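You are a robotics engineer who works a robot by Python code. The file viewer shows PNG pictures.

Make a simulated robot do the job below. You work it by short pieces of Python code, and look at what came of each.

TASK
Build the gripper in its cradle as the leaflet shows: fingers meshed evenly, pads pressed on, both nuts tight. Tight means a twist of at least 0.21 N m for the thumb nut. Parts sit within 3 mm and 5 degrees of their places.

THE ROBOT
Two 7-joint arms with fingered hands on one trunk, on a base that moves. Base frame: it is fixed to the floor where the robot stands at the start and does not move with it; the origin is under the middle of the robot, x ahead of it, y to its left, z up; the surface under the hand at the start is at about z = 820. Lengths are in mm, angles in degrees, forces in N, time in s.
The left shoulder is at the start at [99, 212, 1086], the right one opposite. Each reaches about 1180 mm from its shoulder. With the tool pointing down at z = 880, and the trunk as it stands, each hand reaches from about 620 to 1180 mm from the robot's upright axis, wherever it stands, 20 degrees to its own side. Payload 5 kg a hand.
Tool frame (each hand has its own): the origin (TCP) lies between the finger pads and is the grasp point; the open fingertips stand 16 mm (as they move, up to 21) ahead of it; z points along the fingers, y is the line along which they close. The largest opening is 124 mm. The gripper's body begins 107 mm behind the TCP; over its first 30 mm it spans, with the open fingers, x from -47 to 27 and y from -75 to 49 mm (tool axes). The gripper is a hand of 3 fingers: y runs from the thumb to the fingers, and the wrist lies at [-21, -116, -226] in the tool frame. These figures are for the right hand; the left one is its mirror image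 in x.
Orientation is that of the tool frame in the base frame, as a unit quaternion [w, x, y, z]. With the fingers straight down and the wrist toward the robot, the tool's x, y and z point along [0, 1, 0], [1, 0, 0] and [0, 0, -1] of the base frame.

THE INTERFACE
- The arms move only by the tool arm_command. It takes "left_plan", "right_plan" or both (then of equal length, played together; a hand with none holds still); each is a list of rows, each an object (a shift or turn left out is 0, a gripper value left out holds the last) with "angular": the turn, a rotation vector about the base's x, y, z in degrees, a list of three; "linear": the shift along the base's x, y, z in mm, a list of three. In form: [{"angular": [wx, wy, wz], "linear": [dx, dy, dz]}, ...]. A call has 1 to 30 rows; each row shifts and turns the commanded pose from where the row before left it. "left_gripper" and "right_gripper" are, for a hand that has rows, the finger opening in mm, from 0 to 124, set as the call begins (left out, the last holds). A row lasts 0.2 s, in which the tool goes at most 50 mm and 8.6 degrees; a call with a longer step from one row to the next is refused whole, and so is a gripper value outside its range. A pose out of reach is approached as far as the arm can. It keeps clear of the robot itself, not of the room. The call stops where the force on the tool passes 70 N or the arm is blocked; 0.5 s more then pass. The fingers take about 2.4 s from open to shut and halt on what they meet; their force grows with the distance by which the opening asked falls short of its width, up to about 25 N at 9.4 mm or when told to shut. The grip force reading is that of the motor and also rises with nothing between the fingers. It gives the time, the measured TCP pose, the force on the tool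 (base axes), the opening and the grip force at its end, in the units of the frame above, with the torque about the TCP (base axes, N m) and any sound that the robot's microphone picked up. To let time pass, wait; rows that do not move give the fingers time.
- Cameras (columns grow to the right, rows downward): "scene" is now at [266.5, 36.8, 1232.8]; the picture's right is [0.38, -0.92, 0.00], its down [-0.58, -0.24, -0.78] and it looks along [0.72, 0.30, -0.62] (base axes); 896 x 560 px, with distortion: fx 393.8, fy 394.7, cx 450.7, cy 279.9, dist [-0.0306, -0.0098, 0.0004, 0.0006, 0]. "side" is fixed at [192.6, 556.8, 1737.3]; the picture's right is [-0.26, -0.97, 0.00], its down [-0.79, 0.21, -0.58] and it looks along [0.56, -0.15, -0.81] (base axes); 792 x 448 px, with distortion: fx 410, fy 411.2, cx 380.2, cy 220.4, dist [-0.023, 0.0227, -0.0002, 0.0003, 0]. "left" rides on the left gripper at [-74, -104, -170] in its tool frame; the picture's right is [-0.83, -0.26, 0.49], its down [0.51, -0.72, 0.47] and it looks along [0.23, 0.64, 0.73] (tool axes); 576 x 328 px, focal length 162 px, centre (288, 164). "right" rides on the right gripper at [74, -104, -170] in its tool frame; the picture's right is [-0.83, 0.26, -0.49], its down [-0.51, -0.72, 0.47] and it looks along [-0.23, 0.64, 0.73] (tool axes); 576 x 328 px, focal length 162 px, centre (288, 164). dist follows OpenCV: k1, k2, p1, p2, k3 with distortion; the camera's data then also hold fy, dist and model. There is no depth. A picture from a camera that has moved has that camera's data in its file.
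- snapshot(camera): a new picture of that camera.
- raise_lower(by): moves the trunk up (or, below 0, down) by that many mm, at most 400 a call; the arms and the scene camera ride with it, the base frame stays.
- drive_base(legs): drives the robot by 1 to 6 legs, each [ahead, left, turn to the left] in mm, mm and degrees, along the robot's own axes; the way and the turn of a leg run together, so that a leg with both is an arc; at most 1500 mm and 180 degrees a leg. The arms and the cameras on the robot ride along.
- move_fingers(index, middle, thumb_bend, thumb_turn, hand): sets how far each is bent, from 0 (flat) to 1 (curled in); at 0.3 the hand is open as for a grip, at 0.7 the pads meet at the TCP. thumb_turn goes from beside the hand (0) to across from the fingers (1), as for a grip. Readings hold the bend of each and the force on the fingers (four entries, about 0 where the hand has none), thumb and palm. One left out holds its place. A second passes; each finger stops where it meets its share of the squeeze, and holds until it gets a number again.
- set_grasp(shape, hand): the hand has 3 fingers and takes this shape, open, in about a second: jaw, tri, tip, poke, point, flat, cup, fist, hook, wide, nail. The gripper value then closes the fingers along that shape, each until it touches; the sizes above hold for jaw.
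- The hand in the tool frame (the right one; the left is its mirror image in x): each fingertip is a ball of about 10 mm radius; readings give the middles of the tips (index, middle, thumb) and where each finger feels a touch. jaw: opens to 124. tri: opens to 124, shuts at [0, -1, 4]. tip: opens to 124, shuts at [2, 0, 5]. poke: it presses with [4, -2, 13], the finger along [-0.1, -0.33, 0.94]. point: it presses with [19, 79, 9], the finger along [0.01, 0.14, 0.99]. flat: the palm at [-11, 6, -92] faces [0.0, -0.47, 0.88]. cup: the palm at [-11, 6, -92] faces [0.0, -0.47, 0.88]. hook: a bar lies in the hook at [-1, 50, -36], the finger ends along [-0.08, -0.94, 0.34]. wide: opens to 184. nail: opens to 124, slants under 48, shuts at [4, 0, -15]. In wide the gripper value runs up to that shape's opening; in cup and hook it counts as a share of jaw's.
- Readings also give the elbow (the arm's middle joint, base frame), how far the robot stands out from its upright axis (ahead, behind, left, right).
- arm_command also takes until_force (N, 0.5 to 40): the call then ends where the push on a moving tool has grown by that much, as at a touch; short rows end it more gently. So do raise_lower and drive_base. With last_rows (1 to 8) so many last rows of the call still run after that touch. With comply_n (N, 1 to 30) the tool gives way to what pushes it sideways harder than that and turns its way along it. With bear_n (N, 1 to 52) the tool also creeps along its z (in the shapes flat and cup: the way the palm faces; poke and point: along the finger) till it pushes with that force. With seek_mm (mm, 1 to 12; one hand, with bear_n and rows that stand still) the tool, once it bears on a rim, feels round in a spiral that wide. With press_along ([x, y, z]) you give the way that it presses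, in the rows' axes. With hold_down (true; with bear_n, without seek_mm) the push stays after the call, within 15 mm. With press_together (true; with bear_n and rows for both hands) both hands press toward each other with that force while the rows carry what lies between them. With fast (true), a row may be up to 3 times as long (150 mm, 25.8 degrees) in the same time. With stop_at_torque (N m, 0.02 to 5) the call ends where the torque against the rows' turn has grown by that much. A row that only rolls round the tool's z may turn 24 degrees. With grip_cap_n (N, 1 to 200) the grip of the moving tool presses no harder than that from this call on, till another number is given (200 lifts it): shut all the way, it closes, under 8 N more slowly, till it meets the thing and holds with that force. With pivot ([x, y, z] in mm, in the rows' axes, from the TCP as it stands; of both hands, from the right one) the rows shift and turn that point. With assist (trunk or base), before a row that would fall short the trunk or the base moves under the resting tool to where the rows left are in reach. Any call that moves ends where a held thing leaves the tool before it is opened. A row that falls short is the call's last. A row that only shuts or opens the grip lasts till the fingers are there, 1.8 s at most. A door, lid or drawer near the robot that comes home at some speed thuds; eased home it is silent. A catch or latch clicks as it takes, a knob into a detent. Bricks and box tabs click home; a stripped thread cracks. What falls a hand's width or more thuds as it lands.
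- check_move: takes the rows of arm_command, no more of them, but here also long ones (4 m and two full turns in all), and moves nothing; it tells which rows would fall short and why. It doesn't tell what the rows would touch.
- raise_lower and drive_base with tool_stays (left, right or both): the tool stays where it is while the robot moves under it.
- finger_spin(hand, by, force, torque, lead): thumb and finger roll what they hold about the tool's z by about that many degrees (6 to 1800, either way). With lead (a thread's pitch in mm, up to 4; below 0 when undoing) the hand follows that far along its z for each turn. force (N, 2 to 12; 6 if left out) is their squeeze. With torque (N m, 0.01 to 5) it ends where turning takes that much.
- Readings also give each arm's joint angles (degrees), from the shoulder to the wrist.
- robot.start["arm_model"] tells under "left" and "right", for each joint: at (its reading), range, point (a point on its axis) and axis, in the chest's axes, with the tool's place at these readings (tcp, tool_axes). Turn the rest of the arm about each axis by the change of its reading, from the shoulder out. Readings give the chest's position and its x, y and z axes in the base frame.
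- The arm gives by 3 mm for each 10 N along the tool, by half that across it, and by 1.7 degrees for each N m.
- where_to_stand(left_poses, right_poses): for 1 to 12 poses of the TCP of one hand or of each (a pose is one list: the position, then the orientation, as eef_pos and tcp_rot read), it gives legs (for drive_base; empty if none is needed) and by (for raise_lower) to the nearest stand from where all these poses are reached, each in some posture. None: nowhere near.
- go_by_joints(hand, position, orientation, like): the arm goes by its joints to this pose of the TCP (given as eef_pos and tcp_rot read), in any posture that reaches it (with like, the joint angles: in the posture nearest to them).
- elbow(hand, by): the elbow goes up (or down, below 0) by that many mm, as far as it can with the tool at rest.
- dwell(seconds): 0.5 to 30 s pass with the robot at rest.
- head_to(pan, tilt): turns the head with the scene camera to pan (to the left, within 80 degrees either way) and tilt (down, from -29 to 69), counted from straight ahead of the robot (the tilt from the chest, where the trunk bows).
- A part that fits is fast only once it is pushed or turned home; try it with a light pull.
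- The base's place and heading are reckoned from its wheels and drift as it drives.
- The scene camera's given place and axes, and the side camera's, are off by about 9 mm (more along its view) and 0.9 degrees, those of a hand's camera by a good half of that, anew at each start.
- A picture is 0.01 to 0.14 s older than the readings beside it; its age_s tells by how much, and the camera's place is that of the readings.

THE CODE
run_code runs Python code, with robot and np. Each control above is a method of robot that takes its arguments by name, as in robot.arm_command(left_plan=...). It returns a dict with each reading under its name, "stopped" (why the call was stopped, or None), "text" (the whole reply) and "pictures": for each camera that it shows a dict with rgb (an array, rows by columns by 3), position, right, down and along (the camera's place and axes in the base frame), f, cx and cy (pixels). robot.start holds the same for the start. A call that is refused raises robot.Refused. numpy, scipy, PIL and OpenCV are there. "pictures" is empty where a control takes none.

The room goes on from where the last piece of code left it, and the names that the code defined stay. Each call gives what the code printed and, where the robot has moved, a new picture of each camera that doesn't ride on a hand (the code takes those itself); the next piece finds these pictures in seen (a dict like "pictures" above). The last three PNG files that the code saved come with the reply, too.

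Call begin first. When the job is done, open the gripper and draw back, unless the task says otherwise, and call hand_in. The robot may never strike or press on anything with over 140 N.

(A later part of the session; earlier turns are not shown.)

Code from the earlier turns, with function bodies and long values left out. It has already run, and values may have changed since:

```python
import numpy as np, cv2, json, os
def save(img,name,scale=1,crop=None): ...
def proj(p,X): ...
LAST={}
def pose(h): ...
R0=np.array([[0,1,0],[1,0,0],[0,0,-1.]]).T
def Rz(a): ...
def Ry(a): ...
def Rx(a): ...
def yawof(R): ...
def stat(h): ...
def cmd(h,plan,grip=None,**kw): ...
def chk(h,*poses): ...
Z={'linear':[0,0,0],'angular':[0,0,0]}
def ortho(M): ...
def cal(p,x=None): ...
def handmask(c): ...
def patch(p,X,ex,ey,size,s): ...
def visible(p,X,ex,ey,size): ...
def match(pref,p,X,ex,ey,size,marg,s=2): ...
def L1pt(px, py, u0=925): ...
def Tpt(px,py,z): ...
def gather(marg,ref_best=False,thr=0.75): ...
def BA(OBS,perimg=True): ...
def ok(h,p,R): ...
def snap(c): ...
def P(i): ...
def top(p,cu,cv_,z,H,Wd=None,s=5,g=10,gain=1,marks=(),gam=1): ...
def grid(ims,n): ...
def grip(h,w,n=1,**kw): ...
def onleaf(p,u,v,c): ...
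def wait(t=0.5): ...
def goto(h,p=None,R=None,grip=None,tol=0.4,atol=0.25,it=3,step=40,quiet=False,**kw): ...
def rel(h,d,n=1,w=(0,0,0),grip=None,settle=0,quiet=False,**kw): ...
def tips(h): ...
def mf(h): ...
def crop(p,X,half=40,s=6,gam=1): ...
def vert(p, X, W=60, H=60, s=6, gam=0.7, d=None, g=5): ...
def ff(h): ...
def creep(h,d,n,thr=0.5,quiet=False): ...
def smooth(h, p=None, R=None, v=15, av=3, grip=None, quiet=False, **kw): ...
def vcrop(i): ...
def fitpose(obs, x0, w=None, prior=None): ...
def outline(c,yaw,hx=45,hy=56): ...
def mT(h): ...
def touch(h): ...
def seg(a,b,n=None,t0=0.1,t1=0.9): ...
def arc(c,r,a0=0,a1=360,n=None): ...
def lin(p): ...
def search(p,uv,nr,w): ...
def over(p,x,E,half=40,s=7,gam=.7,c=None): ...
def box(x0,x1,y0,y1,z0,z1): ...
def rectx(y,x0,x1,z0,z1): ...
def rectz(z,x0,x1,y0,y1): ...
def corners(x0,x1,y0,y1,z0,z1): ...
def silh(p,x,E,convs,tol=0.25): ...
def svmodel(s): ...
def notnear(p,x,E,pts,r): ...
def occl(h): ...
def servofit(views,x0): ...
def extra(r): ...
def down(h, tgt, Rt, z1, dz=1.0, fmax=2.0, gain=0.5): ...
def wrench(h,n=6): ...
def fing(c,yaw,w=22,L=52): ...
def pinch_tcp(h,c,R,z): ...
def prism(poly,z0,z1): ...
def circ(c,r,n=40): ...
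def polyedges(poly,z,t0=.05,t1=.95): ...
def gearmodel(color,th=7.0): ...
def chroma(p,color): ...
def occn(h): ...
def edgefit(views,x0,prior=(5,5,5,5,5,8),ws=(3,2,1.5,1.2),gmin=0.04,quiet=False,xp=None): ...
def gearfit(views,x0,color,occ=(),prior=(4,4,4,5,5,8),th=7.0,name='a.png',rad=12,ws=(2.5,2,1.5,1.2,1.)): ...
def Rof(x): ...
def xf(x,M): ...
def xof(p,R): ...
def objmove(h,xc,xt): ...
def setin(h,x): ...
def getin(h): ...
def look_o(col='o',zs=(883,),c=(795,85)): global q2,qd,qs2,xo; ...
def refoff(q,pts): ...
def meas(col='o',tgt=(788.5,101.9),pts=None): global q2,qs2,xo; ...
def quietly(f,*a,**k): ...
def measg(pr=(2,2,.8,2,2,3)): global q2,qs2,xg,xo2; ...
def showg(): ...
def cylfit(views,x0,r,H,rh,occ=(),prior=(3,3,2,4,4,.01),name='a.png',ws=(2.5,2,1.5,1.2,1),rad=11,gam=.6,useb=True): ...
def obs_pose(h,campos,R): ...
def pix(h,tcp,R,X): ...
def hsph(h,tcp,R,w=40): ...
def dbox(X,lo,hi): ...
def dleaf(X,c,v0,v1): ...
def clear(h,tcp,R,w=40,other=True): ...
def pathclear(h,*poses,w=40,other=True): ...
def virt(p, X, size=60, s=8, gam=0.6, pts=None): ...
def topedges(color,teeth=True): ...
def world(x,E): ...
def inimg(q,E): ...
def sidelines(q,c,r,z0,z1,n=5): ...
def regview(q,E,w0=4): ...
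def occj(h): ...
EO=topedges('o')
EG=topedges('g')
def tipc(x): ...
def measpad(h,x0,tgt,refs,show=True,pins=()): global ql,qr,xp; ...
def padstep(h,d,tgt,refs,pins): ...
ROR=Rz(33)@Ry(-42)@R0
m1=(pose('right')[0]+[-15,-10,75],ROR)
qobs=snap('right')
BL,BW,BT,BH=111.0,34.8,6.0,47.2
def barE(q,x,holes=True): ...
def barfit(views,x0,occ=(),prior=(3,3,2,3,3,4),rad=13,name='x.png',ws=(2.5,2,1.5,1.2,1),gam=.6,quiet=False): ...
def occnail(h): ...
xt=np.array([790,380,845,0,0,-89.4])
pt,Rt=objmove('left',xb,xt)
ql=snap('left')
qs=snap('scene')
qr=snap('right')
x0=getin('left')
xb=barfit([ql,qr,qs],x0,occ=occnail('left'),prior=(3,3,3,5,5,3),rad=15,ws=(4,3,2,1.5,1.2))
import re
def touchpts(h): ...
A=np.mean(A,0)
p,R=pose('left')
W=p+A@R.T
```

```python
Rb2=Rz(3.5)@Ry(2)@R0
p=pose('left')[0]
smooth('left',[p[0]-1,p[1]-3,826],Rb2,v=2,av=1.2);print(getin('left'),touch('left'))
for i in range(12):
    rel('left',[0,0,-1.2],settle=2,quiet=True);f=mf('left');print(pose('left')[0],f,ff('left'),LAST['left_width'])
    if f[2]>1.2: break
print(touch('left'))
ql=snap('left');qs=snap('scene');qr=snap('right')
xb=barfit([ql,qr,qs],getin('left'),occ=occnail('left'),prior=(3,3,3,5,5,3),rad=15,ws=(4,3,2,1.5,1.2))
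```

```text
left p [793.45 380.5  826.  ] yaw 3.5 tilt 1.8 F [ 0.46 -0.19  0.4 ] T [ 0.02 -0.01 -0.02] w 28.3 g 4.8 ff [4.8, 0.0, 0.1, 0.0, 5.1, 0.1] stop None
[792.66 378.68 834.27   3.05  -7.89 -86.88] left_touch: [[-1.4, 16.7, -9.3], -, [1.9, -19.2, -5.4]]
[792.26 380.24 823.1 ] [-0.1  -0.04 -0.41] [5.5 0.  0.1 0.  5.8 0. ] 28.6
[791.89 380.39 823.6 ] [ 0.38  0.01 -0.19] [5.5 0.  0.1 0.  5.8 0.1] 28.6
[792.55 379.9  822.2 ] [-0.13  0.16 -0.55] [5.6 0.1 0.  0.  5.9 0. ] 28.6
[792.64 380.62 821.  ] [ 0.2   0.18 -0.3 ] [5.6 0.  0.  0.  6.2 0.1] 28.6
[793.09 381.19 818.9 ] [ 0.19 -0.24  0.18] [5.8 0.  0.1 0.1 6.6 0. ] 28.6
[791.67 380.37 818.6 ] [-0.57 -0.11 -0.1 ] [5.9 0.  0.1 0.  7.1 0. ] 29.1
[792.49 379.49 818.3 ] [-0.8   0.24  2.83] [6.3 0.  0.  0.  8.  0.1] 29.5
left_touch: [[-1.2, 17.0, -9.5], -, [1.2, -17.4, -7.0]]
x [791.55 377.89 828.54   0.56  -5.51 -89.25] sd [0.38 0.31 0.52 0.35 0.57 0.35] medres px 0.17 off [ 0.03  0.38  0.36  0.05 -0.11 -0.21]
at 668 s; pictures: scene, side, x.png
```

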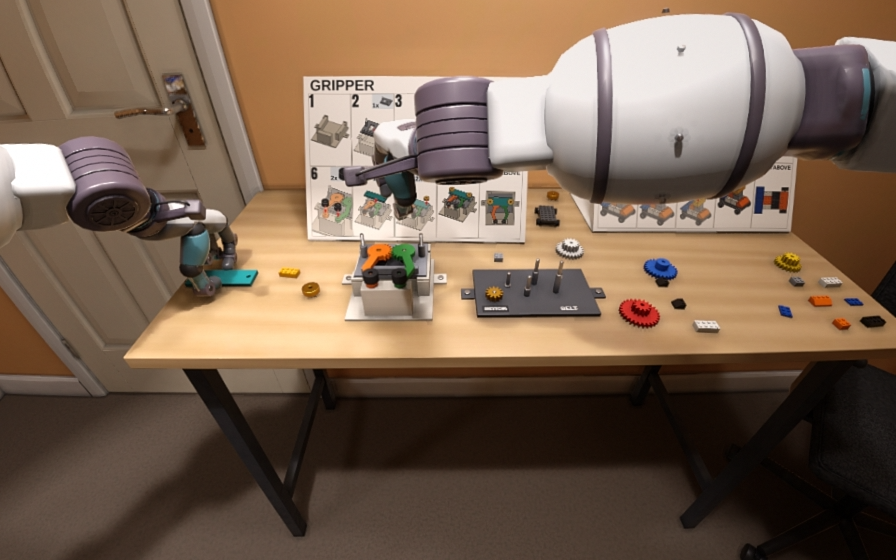

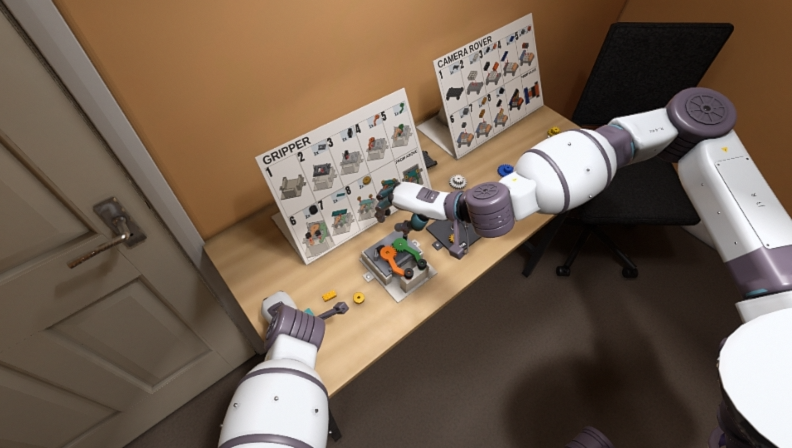

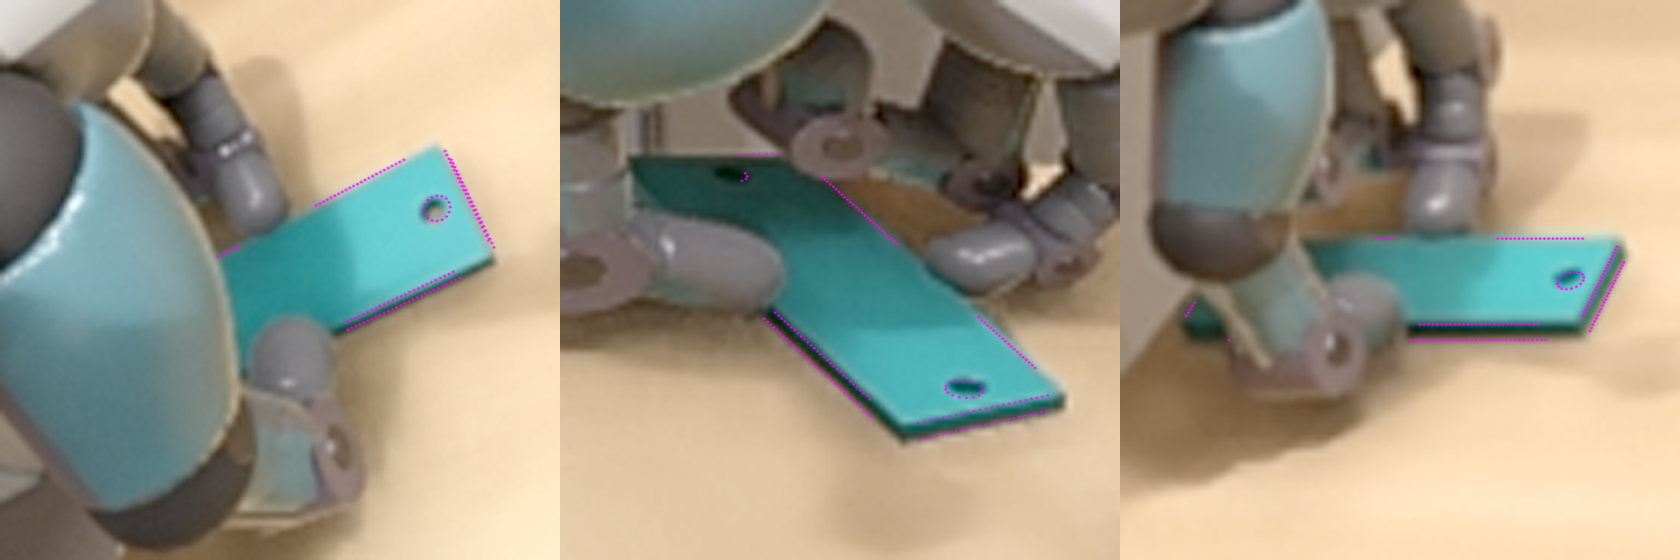

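```python
grip('left',33,3);stat('left')
grip('left',40,3);stat('left')
cmd('left',[Z]*10,bear_n=3);stat('left');print(touch('left'),tips('left'))
ql=snap('left');qs=snap('scene');qr=snap('right')
xb=barfit([ql,qr,qs],[791.5,378,826.5,0,0,-89],occ=occnail('left'),prior=(3,3,1,.2,.2,3),rad=15,ws=(3,2,1.5,1.2))
```

```text
left p [792.24 379.92 817.  ] yaw 3.5 tilt 1.8 F [0.08 0.18 0.  ] T [-0.01  0.   -0.05] w 32.6 g 0.1 ff [0.2, 0.1, 0.0, 0.1, 0.0, 0.0] stop None
left p [792.28 380.01 817.  ] yaw 3.5 tilt 1.8 F [0.72 0.68 0.  ] T [-0.03  0.03 -0.01] w 39.9 g 0.1 ff [0.1, 0.0, 0.0, 0.0, 0.0, 0.0] stop None
left p [792.23 380.68 815.9 ] yaw 3.6 tilt 1.6 F [0.01 0.54 2.8 ] T [-0.02 -0.11 -0.01] w 40.3 g 0.0 ff [3.3, 0.1, 0.0, 0.0, 0.0, 0.0] stop None
left_touch: [[-9.8, 25.3, -3.9], -, -] [[822.96 378.38 830.25]
 [789.17 393.52 874.44]
 [761.62 376.79 834.09]]
x [791.46 378.   827.7    0.13  -0.28 -89.34] sd [0.34 0.3  0.45 0.17 0.19 0.32] medres px 0.23 off [-0.18  0.12  0.34  0.08 -0.04 -0.05]
at 672 s; pictures: scene, side, x.png
```

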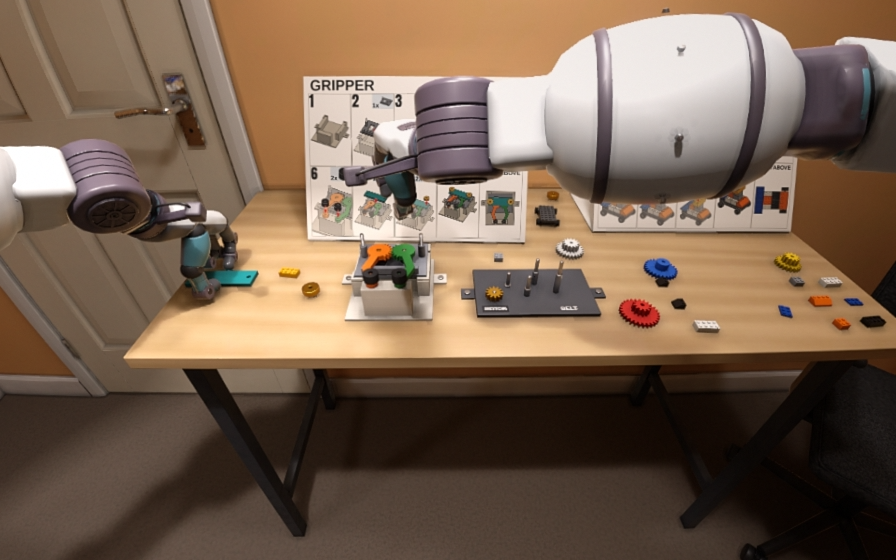

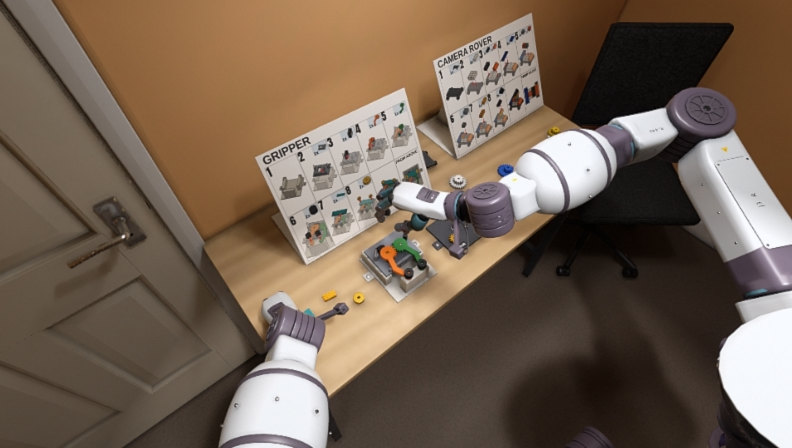

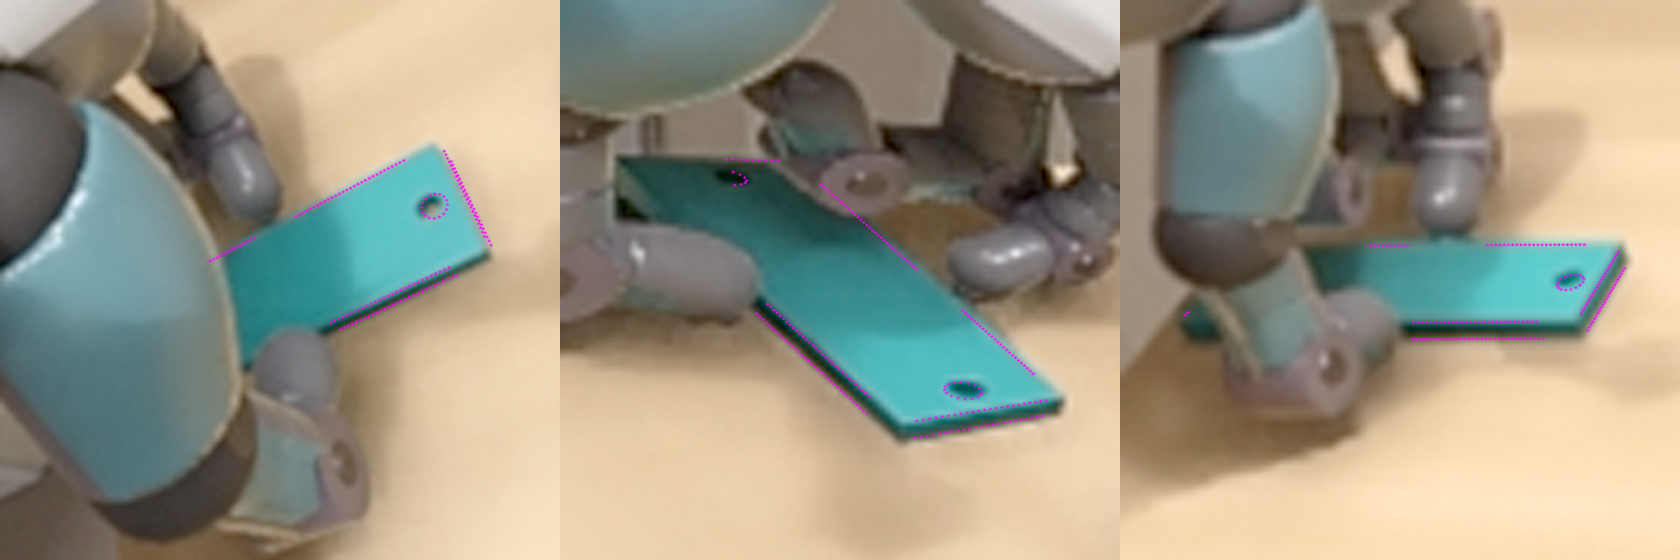

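```python
Rb2=Rz(1.0)@Ry(-2.6)@R0
p=pose('left')[0]
goto('left',[p[0]-0.5,p[1]+0.6,819.5],Rb2,it=2,step=3)
cmd('left',[Z]*12,bear_n=3);stat('left');print(touch('left'),tips('left'))
```

```text
left p [790.77 382.91 818.7 ] yaw 1.2 tilt 2.5 F [ 0.1  0.5 -0.1] T [-0.02 -0.   -0.03] w 40.4 g 0.1 ff [0.0, 0.0, 0.1, 0.0, 0.0, 0.0] stop None
left p [790.73 383.58 816.5 ] yaw 1.1 tilt 2.5 F [ 0.53 -0.55  2.2 ] T [-0.02  0.07  0.01] w 40.1 g 0.0 ff [0.0, 0.1, 0.0, 0.1, 2.1, 0.0] stop None
left_touch: [-, -, [-3.6, -31.6, -6.1]] [[820.23 379.88 832.98]
 [783.88 396.33 872.73]
 [759.15 379.94 830.77]]
at 676 s; pictures: scene, side
```

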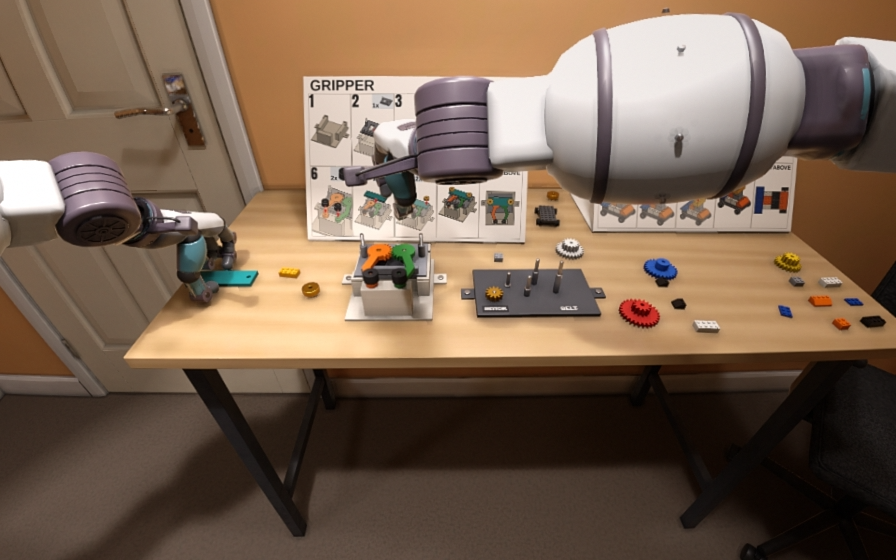

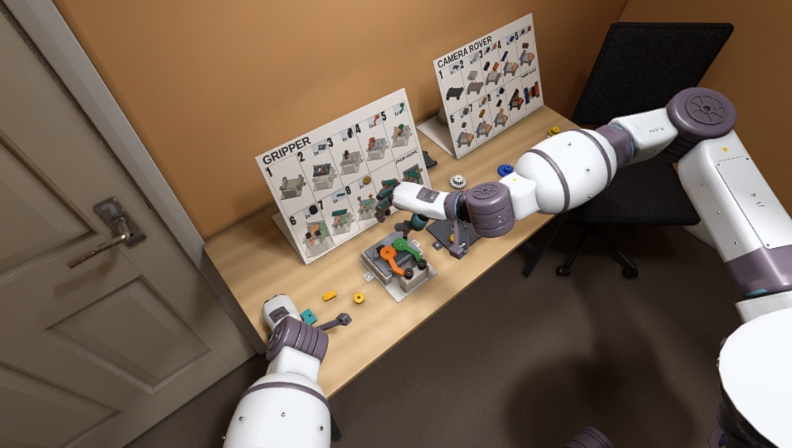

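```python
Rb2=Rz(1.0)@Ry(-1.6)@R0
goto('left',[791.8,382.0,818.5],Rb2,it=2,step=3)
cmd('left',[Z]*12,bear_n=4);stat('left');print(touch('left'),tips('left'))
cmd('left',[Z]*10,0,bear_n=4,grip_cap_n=5);stat('left');print(touch('left'),tips('left'))
```

```text
left p [793.67 383.11 818.9 ] yaw 1.1 tilt 1.6 F [0.55 0.53 0.4 ] T [-0.01 -0.01  0.03] w 41.1 g 0.2 ff [0.1, 0.0, 0.2, 0.0, 0.1, 0.1] stop None
left p [792.55 379.9  816.3 ] yaw 1.1 tilt 1.5 F [-0.53 -0.75  1.9 ] T [-0.01 -0.05 -0.04] w 40.2 g 0.1 ff [1.6, 0.1, 0.1, 0.0, 0.8, 0.0] stop None
left_touch: [[-9.0, 25.2, -4.3], -, [-1.3, -30.9, -5.7]] [[822.25 376.15 831.38]
 [786.65 392.47 872.68]
 [761.29 377.01 831.49]]
left p [792.57 382.27 814.3 ] yaw 1.1 tilt 1.6 F [-0.6  0.9  4.1] T [-0.04 -0.01  0.01] w 31.2 g 5.1 ff [6.8, 0.0, 0.0, 0.0, 6.7, 0.0] stop None
left_touch: [[-4.9, 18.4, -10.7], -, [-1.6, -19.4, -12.2]] [[817.01 379.45 829.87]
 [785.77 395.24 882.53]
 [766.36 379.01 830.9 ]]
at 684 s; pictures: scene, side
```

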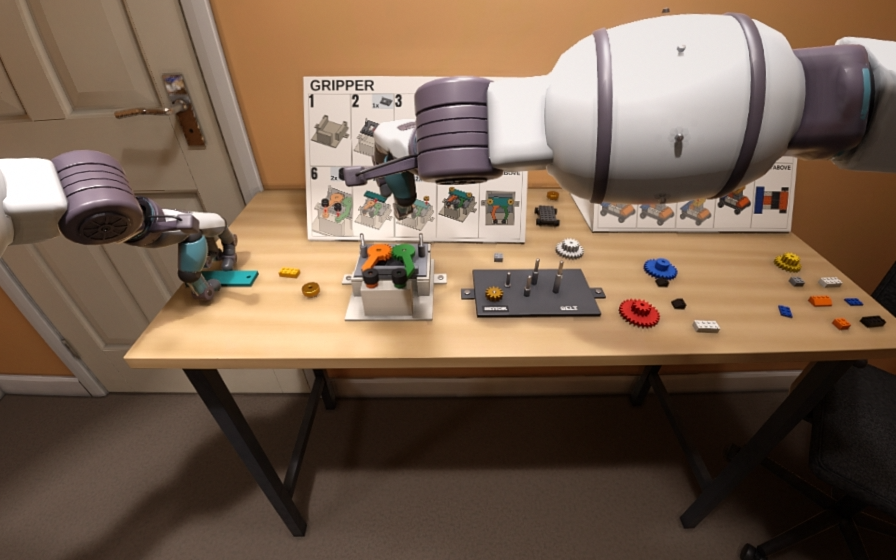

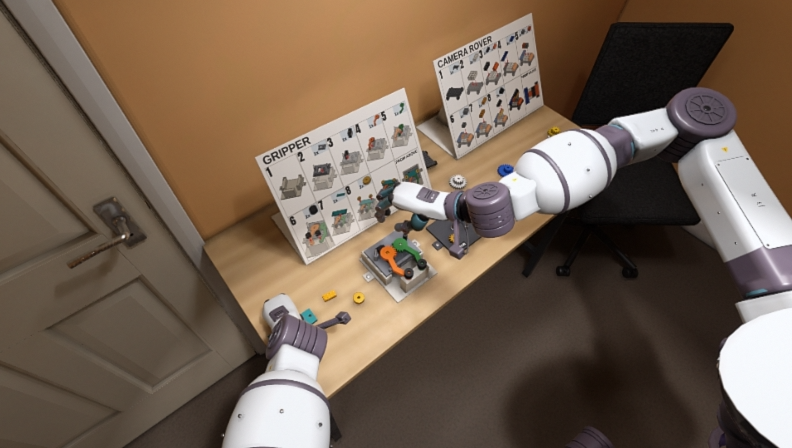

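```python
rel('left',[0,0,8],4,settle=3);print(touch('left'),LAST['left_fingertips'])
for i in range(8):
    wait(1.0);print(LAST['left_width'],ff('left'),mf('left'),touch('left'))
ql=snap('left');qs=snap('scene');qr=snap('right')
x0=np.array([791.5,378,827+pose('left')[0][2]-815,0,0,-89.3])
xb=barfit([ql,qr,qs],x0,occ=occnail('left'),prior=(3,3,3,5,8,3),rad=15,ws=(4,3,2,1.5,1.2));setin('left',xb)
```

```text
left p [791.37 381.47 821.  ] yaw 1.1 tilt 1.6 F [-0.06 -0.41 -0.6 ] T [ 0.    0.01 -0.02] w 30.7 g 5.3 ff [4.3, 0.0, 0.1, 0.1, 4.3, 0.0] stop None
left_touch: [[-3.4, 18.2, -12.2], -, [-2.0, -17.7, -11.9]] [[-3.3, 24.8, -14.9], [13.0, -4.7, -68.4], [-2.8, -25.8, -17.3]]
30.7 [4.3 0.  0.  0.  4.3 0. ] [-0.23  0.18 -0.53] left_touch: [[-4.0, 17.6, -12.0], -, [-2.2, -17.9, -11.7]]
30.7 [4.3 0.  0.1 0.1 4.3 0.1] [ 0.11  0.17 -0.48] left_touch: [[-4.0, 18.4, -12.0], -, [-1.8, -18.2, -12.2]]
30.7 [4.3 0.  0.  0.  4.3 0. ] [-0.19  0.11 -0.21] left_touch: [[-3.9, 18.0, -11.8], -, [-1.7, -18.0, -12.7]]
30.7 [4.3 0.  0.  0.  4.3 0. ] [-0.02 -0.3  -0.08] left_touch: [[-4.1, 17.9, -12.4], -, [-1.6, -17.1, -12.0]]
30.7 [4.3 0.1 0.1 0.  4.3 0. ] [-0.37  0.44 -0.25] left_touch: [[-3.9, 18.2, -12.2], -, [-2.0, -18.1, -11.9]]
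30.7 [4.3 0.1 0.  0.  4.2 0.1] [-0.12 -0.04 -0.45] left_touch: [[-4.4, 18.5, -11.8], -, [-2.3, -17.9, -12.4]]
30.7 [4.3 0.  0.  0.  4.3 0. ] [-0.01 -0.19 -0.14] left_touch: [[-4.2, 18.9, -12.3], -, [-1.8, -18.6, -12.4]]
30.8 [4.3 0.1 0.  0.1 4.3 0.1] [-0.23  0.03 -0.31] left_touch: [[-4.3, 18.1, -12.6], -, [-1.9, -17.6, -11.8]]
x [792.12 378.6  832.4    1.5   -2.15 -90.51] sd [0.36 0.3  0.48 0.31 0.5  0.3 ] medres px 0.16 off [-0.15 -0.06  0.01  0.2   0.01 -0.02]
in hand [ -2.9    1.01 -11.47] [  1.54  -0.62 -91.62]
at 693 s; pictures: scene, side, x.png
```

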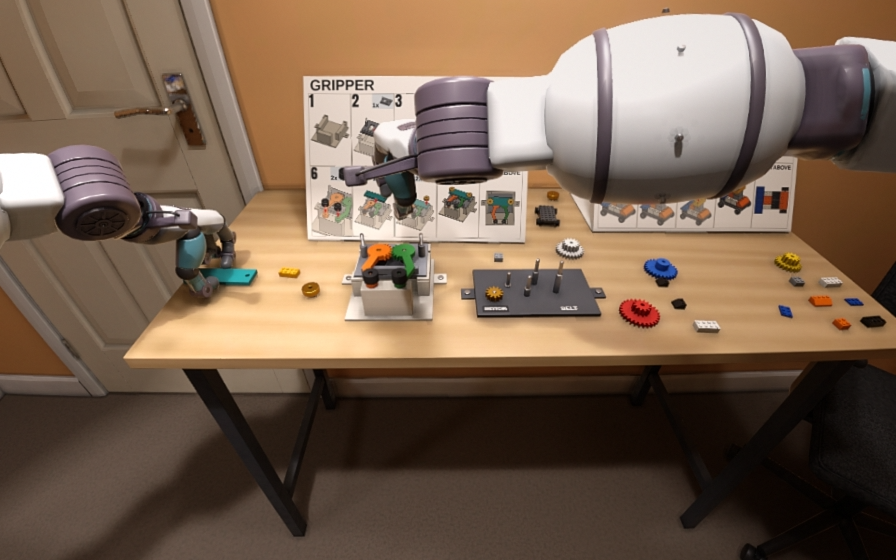

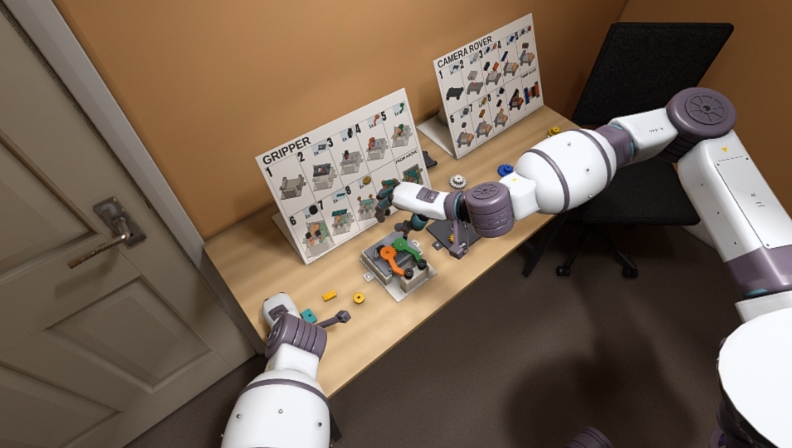

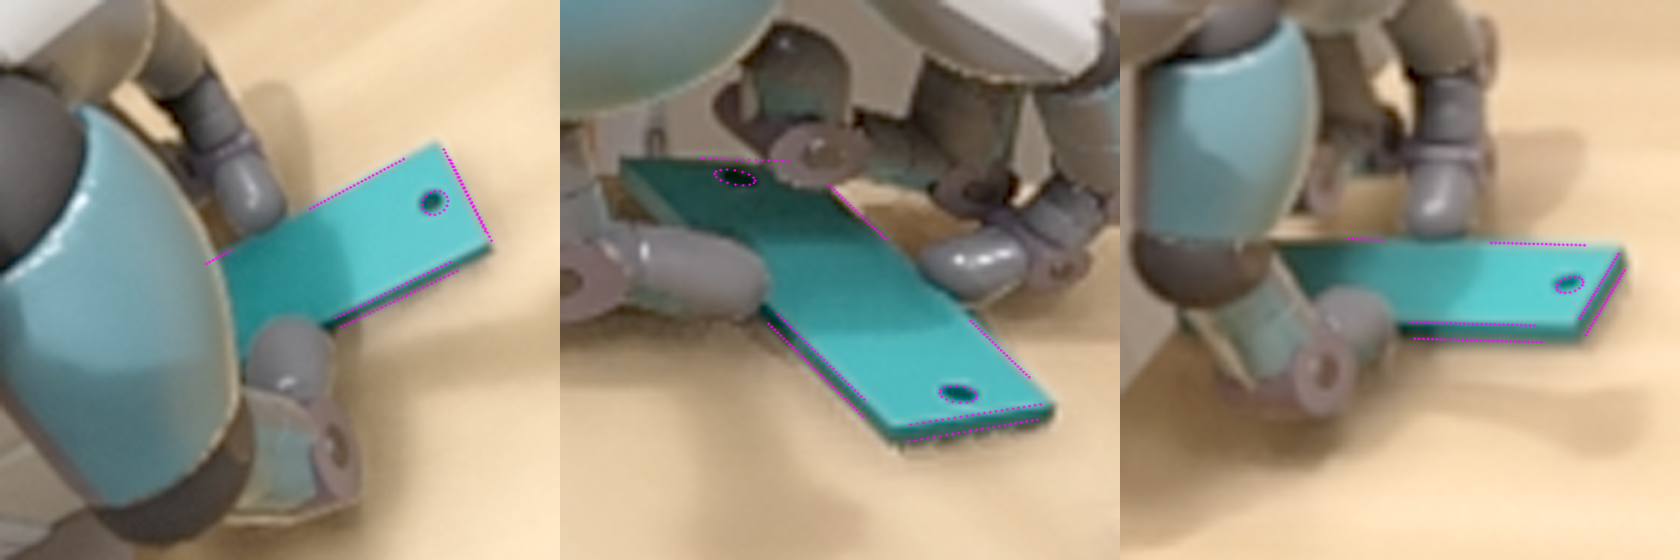

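```python
qf2=snap('right')
smooth('right',*m1,v=12,av=3)
POR2=obs_pose('right',(680,-75,972),ROR);print(POR2,clear('right',POR2,ROR,25,other=False));X,r=hsph('right',POR2,ROR,25);print('  posts',(dbox(X,(700,-240,820),(815,-45,890))-r).min())
print(pix('right',POR2,ROR,[802,35,905]),pix('right',POR2,ROR,[802,130,905]),pix('right',POR2,ROR,[710,62,898]))
smooth('right',POR2,ROR,v=10);wait(.5)
qr=snap('right');qs=snap('scene')
save(np.vstack([np.hstack([vert(q,[u,v,860],40,55,9) for q in (qf2,qr,qs)]) for u,v in ((801.3,129.8),(802.3,35.5))]),'a.png');save(qr['rgb'],'b.png',2)
print(LAST['left_width'],ff('left'))
```

```text
right p [853.79 -19.18 994.2 ] yaw 33.2 tilt 42.0 F [ 1.11  0.84 -0.7 ] T [ 0.01 -0.03 -0.01] w 25.0 g 0.1 ff [0.0, 0.1, 0.0, 0.1, 0.1, 0.0] stop None
[880.52 -33.01 915.25] {'table': (64, 0), 'cradle': (44, 5), 'leaf1': (39, 9), 'leaf2': (248, 14), 'wall': (237, 9)}
  posts 13.5196340802968
[206.73 170.9  158.12] [157.82 125.3  189.68] [ 21.1  142.71  81.98]
right p [878.58 -34.05 914.4 ] yaw 32.9 tilt 42.2 F [ 0.02 -0.22  0.  ] T [ 0.02 -0.01 -0.02] w 25.0 g 0.0 ff [0.0, 0.0, 0.0, 0.0, 0.0, 0.0] stop None
30.7 [4.4 0.1 0.  0.  4.4 0. ]
at 700 s; pictures: scene, side, a.png, b.png
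```

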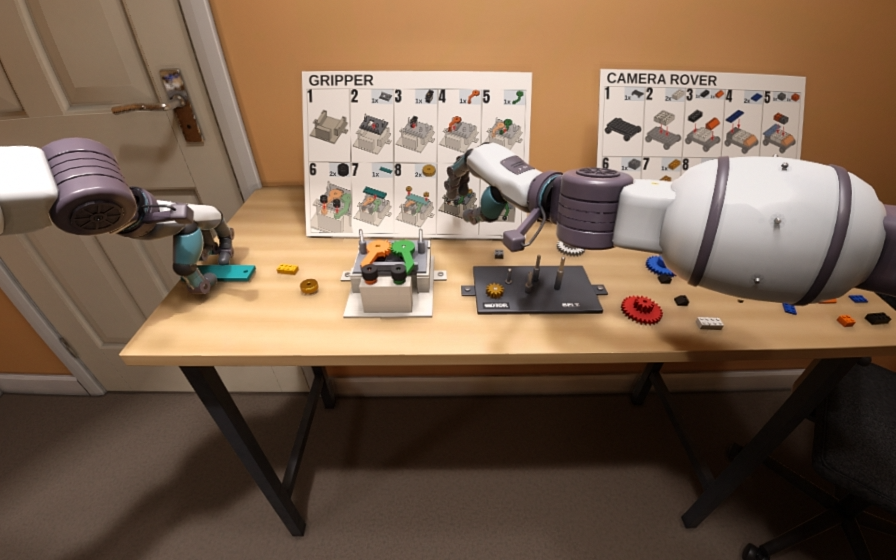

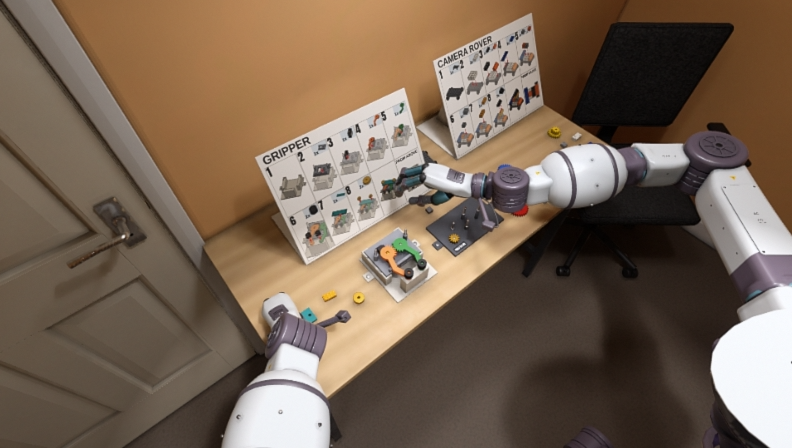

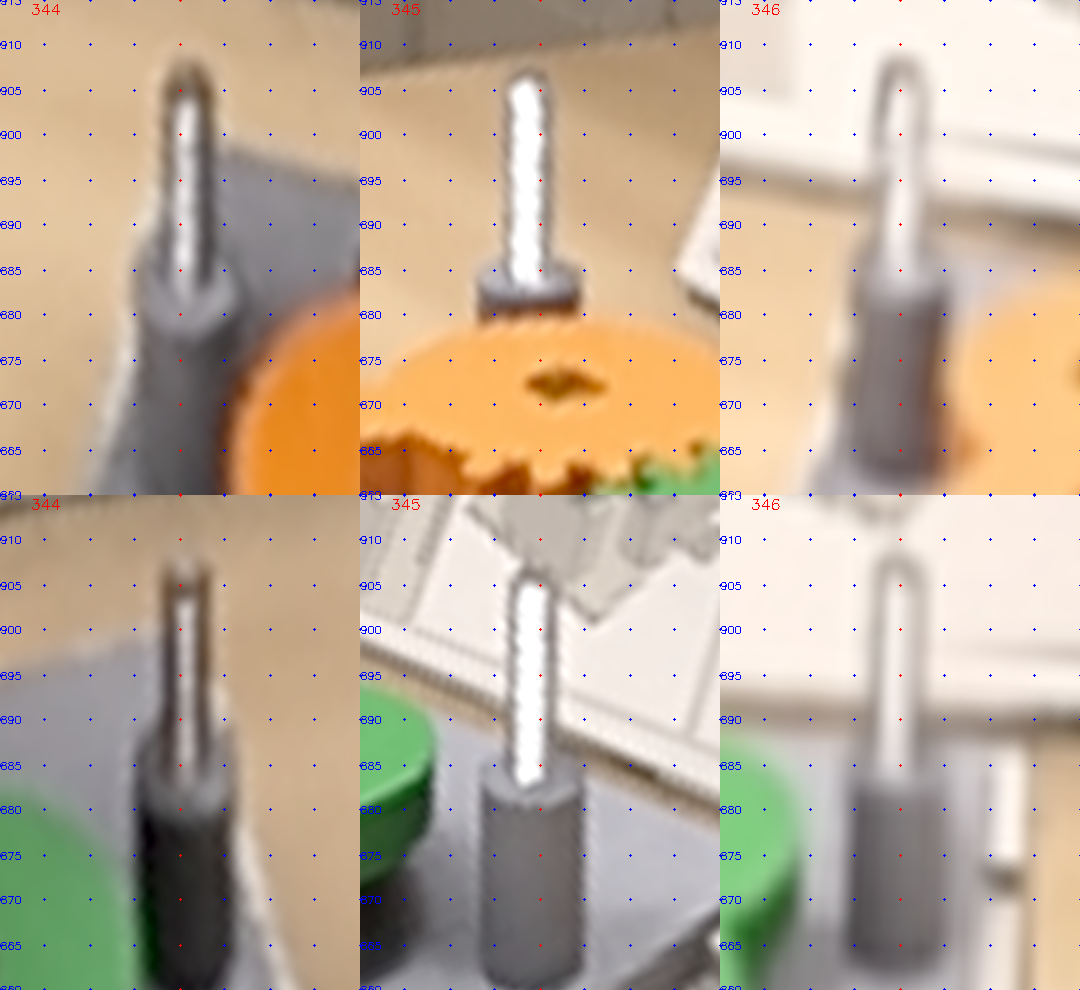

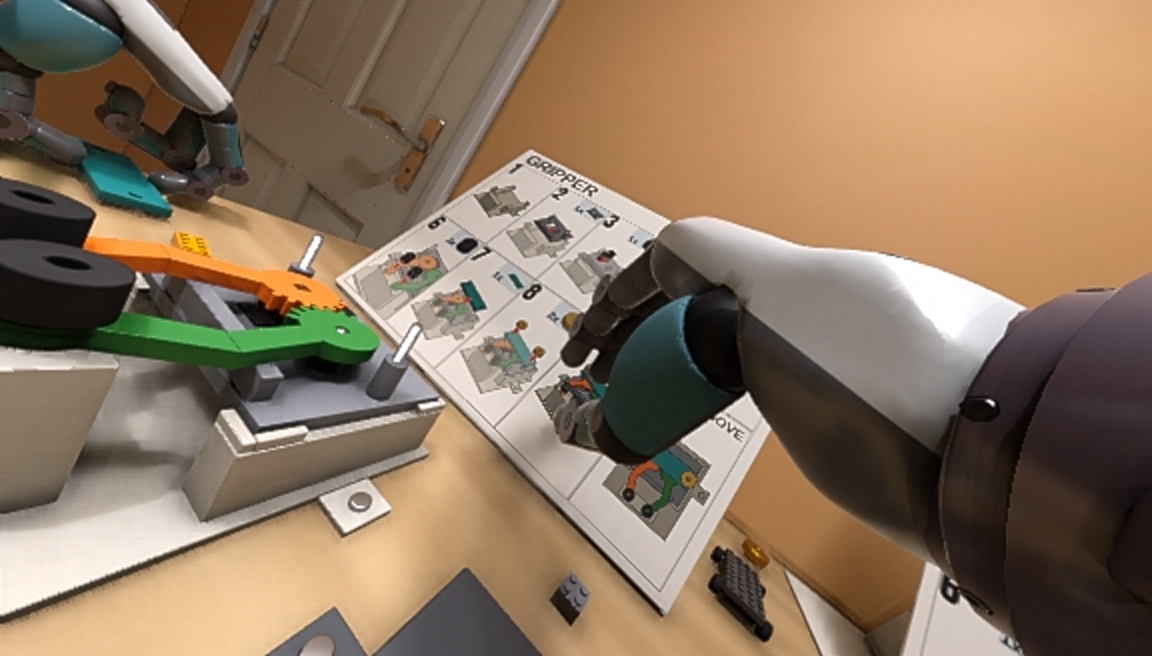

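```python
padsocc=[np.array([710.5,101,892]),np.array([710.5,60.7,892])]
XO3=gearfit([qf2],[788.7,102.1,884.5,0,0,180.6],'o',occ=padsocc,prior=(2,2,.05,.05,.05,2),rad=14,name='x.png')
XG3=gearfit([qf2],[789,61.7,884.5,0,0,180.6],'g',occ=padsocc,prior=(2,2,.05,.05,.05,2),rad=14,name='x.png')
PO=cylfit([qf2],[710.5,101,898,0,0,0],10.6,13.5,3.2,prior=(2,2,.05,.05,.05,.01),useb=False,name='x.png')
PG=cylfit([qf2],[710.5,60.7,898,0,0,0],10.6,13.5,3.2,prior=(2,2,.05,.05,.05,.01),useb=False,name='x.png')
def nopad(w): return w[(np.hypot(w[:,0]-710.5,w[:,1]-101)>24)&(np.hypot(w[:,0]-710.5,w[:,1]-60.7)>24)]
GEAR=np.vstack([nopad(world(XO3,EO)),nopad(world(XG3,EG))])
PADS=np.vstack([world(x,np.vstack([arc((0,0,0),10.6,n=36),arc((0,0,0),3.2,n=12)])) for x in (PO,PG)])
vs=[qf2]+[regview(q,np.vstack([GEAR,PADS]),w0=3) for q in (qr,qobs,qs)];print([q.get('reg') for q in vs])
ST={}
for k,c in (('L',(801.3,129.2)),('R',(802.3,35.0))):
    Vw=[]
    for q in vs:
        E=np.vstack([sidelines(dict(q,position=q['position']-[c[0],c[1],0]),(0,0),5.6,-15 if (k=='R' or q is qf2 or q['cam']=='scene') else -4,-1,n=10),sidelines(dict(q,position=q['position']-[c[0],c[1],0]),(0,0),2.7,5,20,n=8)])
        Vw.append((q,E))
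    ST[k]=edgefit(Vw,[c[0],c[1],884,0,0,0],prior=(2,2,.01,.01,.01,.01),ws=(2,1.5,1.2,1),gmin=.02)[:3]
print(ST,np.linalg.norm(ST['L']-ST['R']))
save(np.vstack([np.hstack([vert(q,[*ST[k][:2],860],36,55,9) for q in vs]) for k in 'LR']),'a.png')
```

```text
x [788.69 102.12 884.5    0.    -0.   180.87] sd [0.35 0.35 0.05 0.05 0.05 0.28] medres px 0.19 off [ 0.09 -0.13]
x [789.16  61.69 884.5   -0.     0.   180.73] sd [0.37 0.37 0.05 0.05 0.05 0.33] medres px 0.17 off [-0.06  0.08]
x [711.17 101.14 898.     0.    -0.     0.  ] sd [0.22 0.28 0.05 0.05 0.05 0.01] medres px 0.29 off [ 0.04 -0.06]
x [711.4   60.58 898.    -0.    -0.    -0.  ] sd [0.25 0.27 0.05 0.05 0.05 0.01] medres px 0.21 off [ 0.04 -0.05]
[None, array([-1.09,  0.5 , -0.51]), array([-1.18,  0.8 , -0.46]), array([0.07, 1.19, 0.64])]
x [800.78 128.9  884.     0.     0.     0.  ] sd [0.39 0.41 0.01 0.01 0.01 0.01] medres px 0.25 off [-0.04 -0.02 -0.03 -0.01  0.05  0.03  0.04 -0.01]
x [801.73  34.86 884.     0.     0.     0.  ] sd [0.4  0.25 0.01 0.01 0.01 0.01] medres px 0.15 off [-0.05 -0.05  0.1   0.06 -0.13 -0.08  0.15 -0.01]
{'L': array([800.78, 128.9 , 884.  ]), 'R': array([801.73,  34.86, 884.  ])} 94.04978731126687
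at 700 s; pictures: x.png, a.png
```

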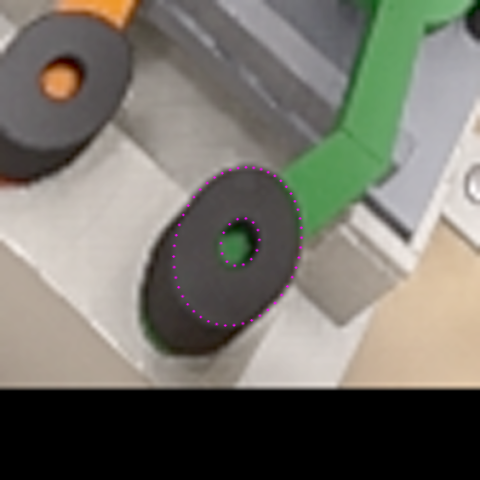

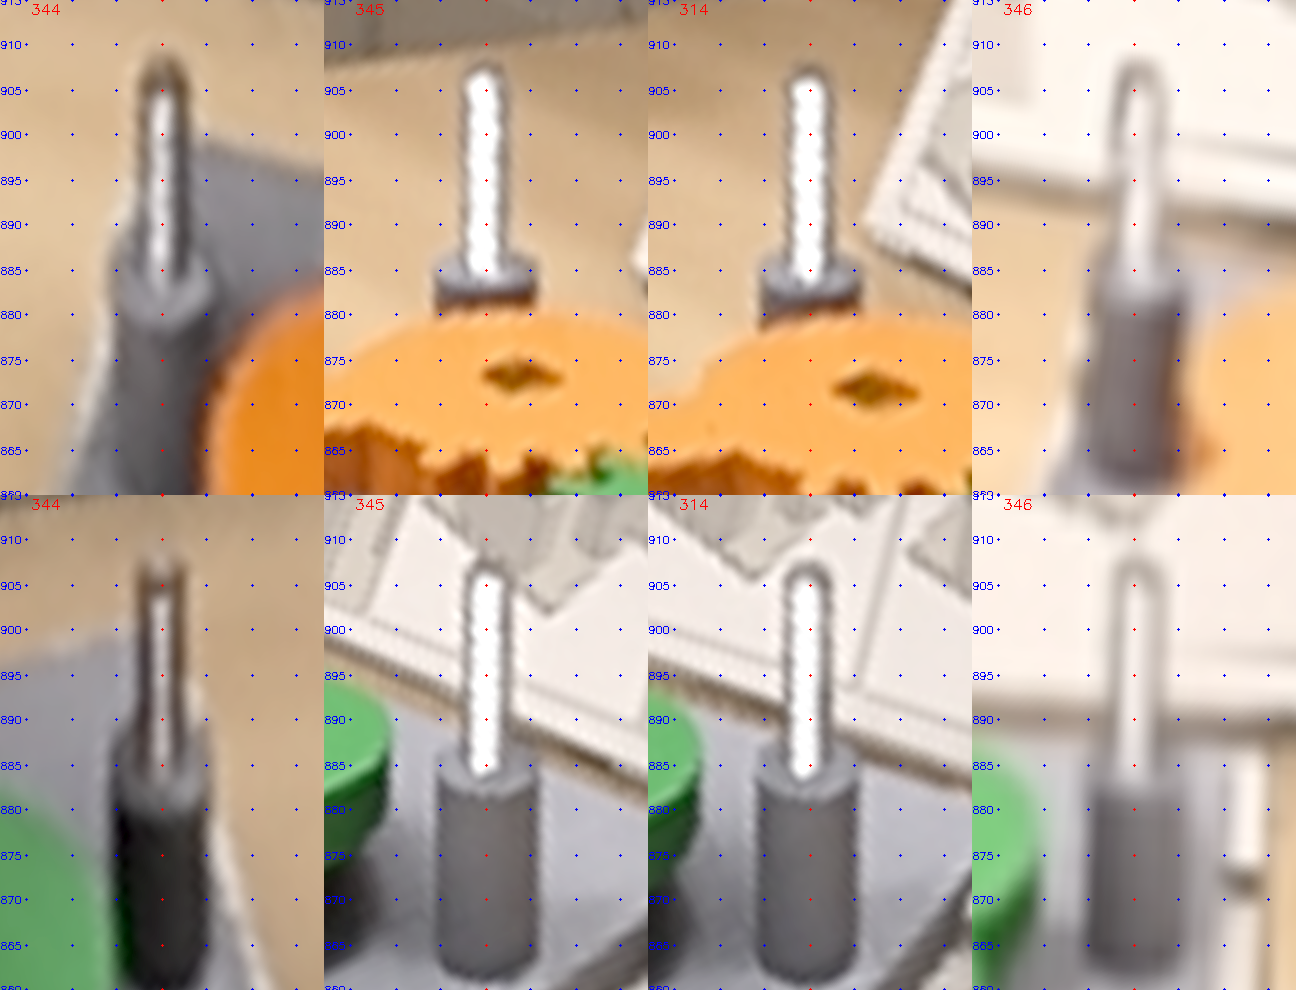

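```python
XBT=np.array([801.25,81.9,890.5,0,0,-89.42])
xc=getin('left');print(xc)
def barpose(u,v,z): return objmove('left',getin('left'),[u,v,z,0,0,-89.42])
c1_=barpose(797,360,870);c2_=barpose(800,250,880);c3_=barpose(801,235,940);c4_=barpose(801.25,81.9,932)
print(c4_[0],yawof(c4_[1]));print(pathclear('left',c1_,c2_,c3_,c4_,w=30));chk('left',c1_,c2_,c3_,c4_)
for c in (c1_,c2_,c3_,c4_):
    smooth('left',*c,v=8,av=2);print(touch('left'))
    if abs(LAST['left_width']-30.7)>1.2: print('grip changed');break
```

```text
[792.36 378.4  832.6    1.5   -2.15 -90.51]
[800.02  84.44 920.47] 2.2005433155623972
{'table': (-14, 0), 'cradle': (-8, 9), 'leaf1': (81, 6), 'leaf2': (386, 6), 'wall': (281, 8), 'other': (73, 8)}
-14
every row is in reach
left fingertips at the last pose, as now bent (base frame): [[731.0, 394.0, 935.0], [698.0, 399.0, 989.0], [684.0, 373.0, 937.0]]
left p [795.77 364.48 857.3 ] yaw 2.3 tilt 1.4 F [ 0.18 -0.08 -0.7 ] T [0.01 0.02 0.05] w 30.7 g 5.1 ff [4.2, 0.0, 0.0, 0.0, 4.2, 0.0] stop None
left_touch: [[-3.6, 18.2, -11.9], -, [-1.7, -17.8, -12.2]]
left p [799.47 251.58 869.  ] yaw 1.9 tilt 1.6 F [-0.63  0.05  0.3 ] T [ 0.01 -0.03  0.01] w 30.7 g 4.8 ff [4.3, 0.0, 0.0, 0.0, 4.3, 0.1] stop None
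left_touch: [[-4.0, 18.0, -12.3], -, [-3.2, -18.2, -11.9]]
left p [800.04 237.59 927.6 ] yaw 1.9 tilt 1.6 F [-0.75 -0.77 -0.5 ] T [-0.01  0.02  0.01] w 30.7 g 4.8 ff [4.4, 0.1, 0.1, 0.0, 4.3, 0.0] stop None
left_touch: [[-4.2, 18.1, -12.1], -, [-1.7, -16.9, -11.4]]
left p [798.73  83.78 920.1 ] yaw 2.7 tilt 1.8 F [-0.28  0.12 -0.7 ] T [ 0.01 -0.01  0.01] w 30.7 g 4.5 ff [4.2, 0.0, 0.0, 0.0, 4.2, 0.1] stop None
left_touch: [[-3.9, 17.5, -12.1], -, [-2.0, -17.4, -12.1]]
at 715 s; pictures: scene, side
```

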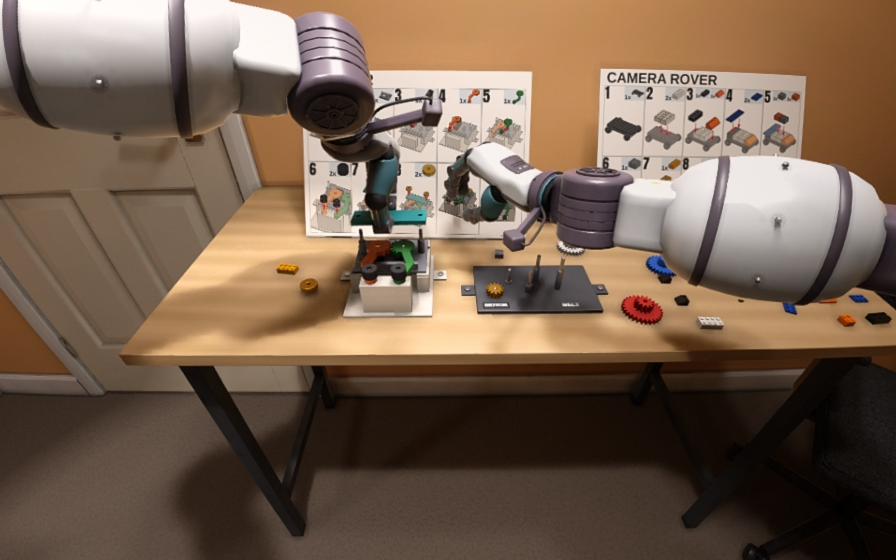

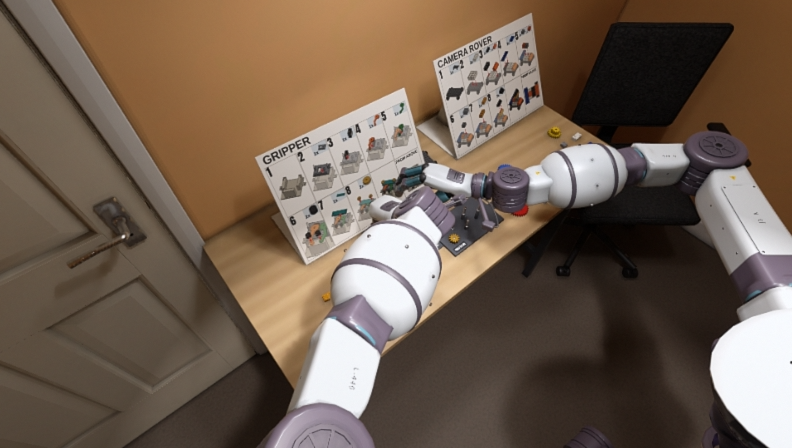

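```python
def postlines(q):
    o=[]
    for k in 'LR':
        o.append(sidelines(q,ST[k],5.6,868 if (k=='R' or q['cam']=='scene') else 880,883,n=10));o.append(sidelines(q,ST[k],2.7,889,904,n=8))
    return np.vstack(o)
def behind(q,E,x,conv,tol=1.5):
    h=cv2.convexHull(proj(q,xf(x,conv)).astype(np.float32))
    return np.array([cv2.pointPolygonTest(h,(float(u),float(v)),True)>-tol for u,v in proj(q,E[:,:3])])
BARC=prism([(-BL/2,-BW/2),(BL/2,-BW/2),(BL/2,BW/2),(-BL/2,BW/2)],-BT,0)
def measbar(x0,cams=('left','right','scene'),h='left',prior=(2,2,2,2,2,2)):
    global xb,VS
    oc=occnail(h) if h else [];VS=[]
    for c in cams:
        q=snap(c);E=np.vstack([GEAR,PADS,postlines(q)]);E=inimg(q,E)
        E=E[~behind(q,E,np.array(x0),BARC,3)];E=E[notnear(q,np.zeros(6),E,oc,17)];VS.append(regview(q,E,w0=3))
    xb=barfit(VS,x0,occ=oc,prior=prior,rad=14,ws=(3,2,1.5,1.2,1),quiet=True)
    hb=xf(xb,[[-BH,0,-BT],[BH,0,-BT]]);eL=hb[0,:2]-ST['L'][:2];eR=hb[1,:2]-ST['R'][:2]
    print('bar',xb,'botz',hb[:,2],'eL',eL,'eR',eR,'F',mf(h or 'left'),'w',LAST['left_width'])
    pts=np.vstack([xf(xb,barE(VS[0],xb)[:,:3])]+[arc((*ST[k][:2],z),r_)[:,:3] for k in 'LR' for z,r_ in((905.5,2.7),(884.5,5.6))])
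    save(np.vstack([np.hstack([virt(q,[*ST[k][:2],(xb[2]+900)/2],64,7,pts=pts,gam=.6) for q in VS]) for k in 'LR']),'a.png')
    return eL,eR
wait(.5)
eL,eR=measbar(getin('left'));print([q['reg'] for q in VS])
```

```text
bar [798.53  80.55 931.81  -0.29   0.05 -88.87] botz [925.57 926.06] eL [-3.19 -1.2 ] eR [-2.28 -1.53] F [ 0.33  0.07 -0.48] w 30.7
[array([1.32, 2.08, 0.31]), array([-1.44,  0.02, -0.21]), array([-0.09,  1.18,  0.78])]
at 715 s; pictures: scene, side, x.png, a.png
```

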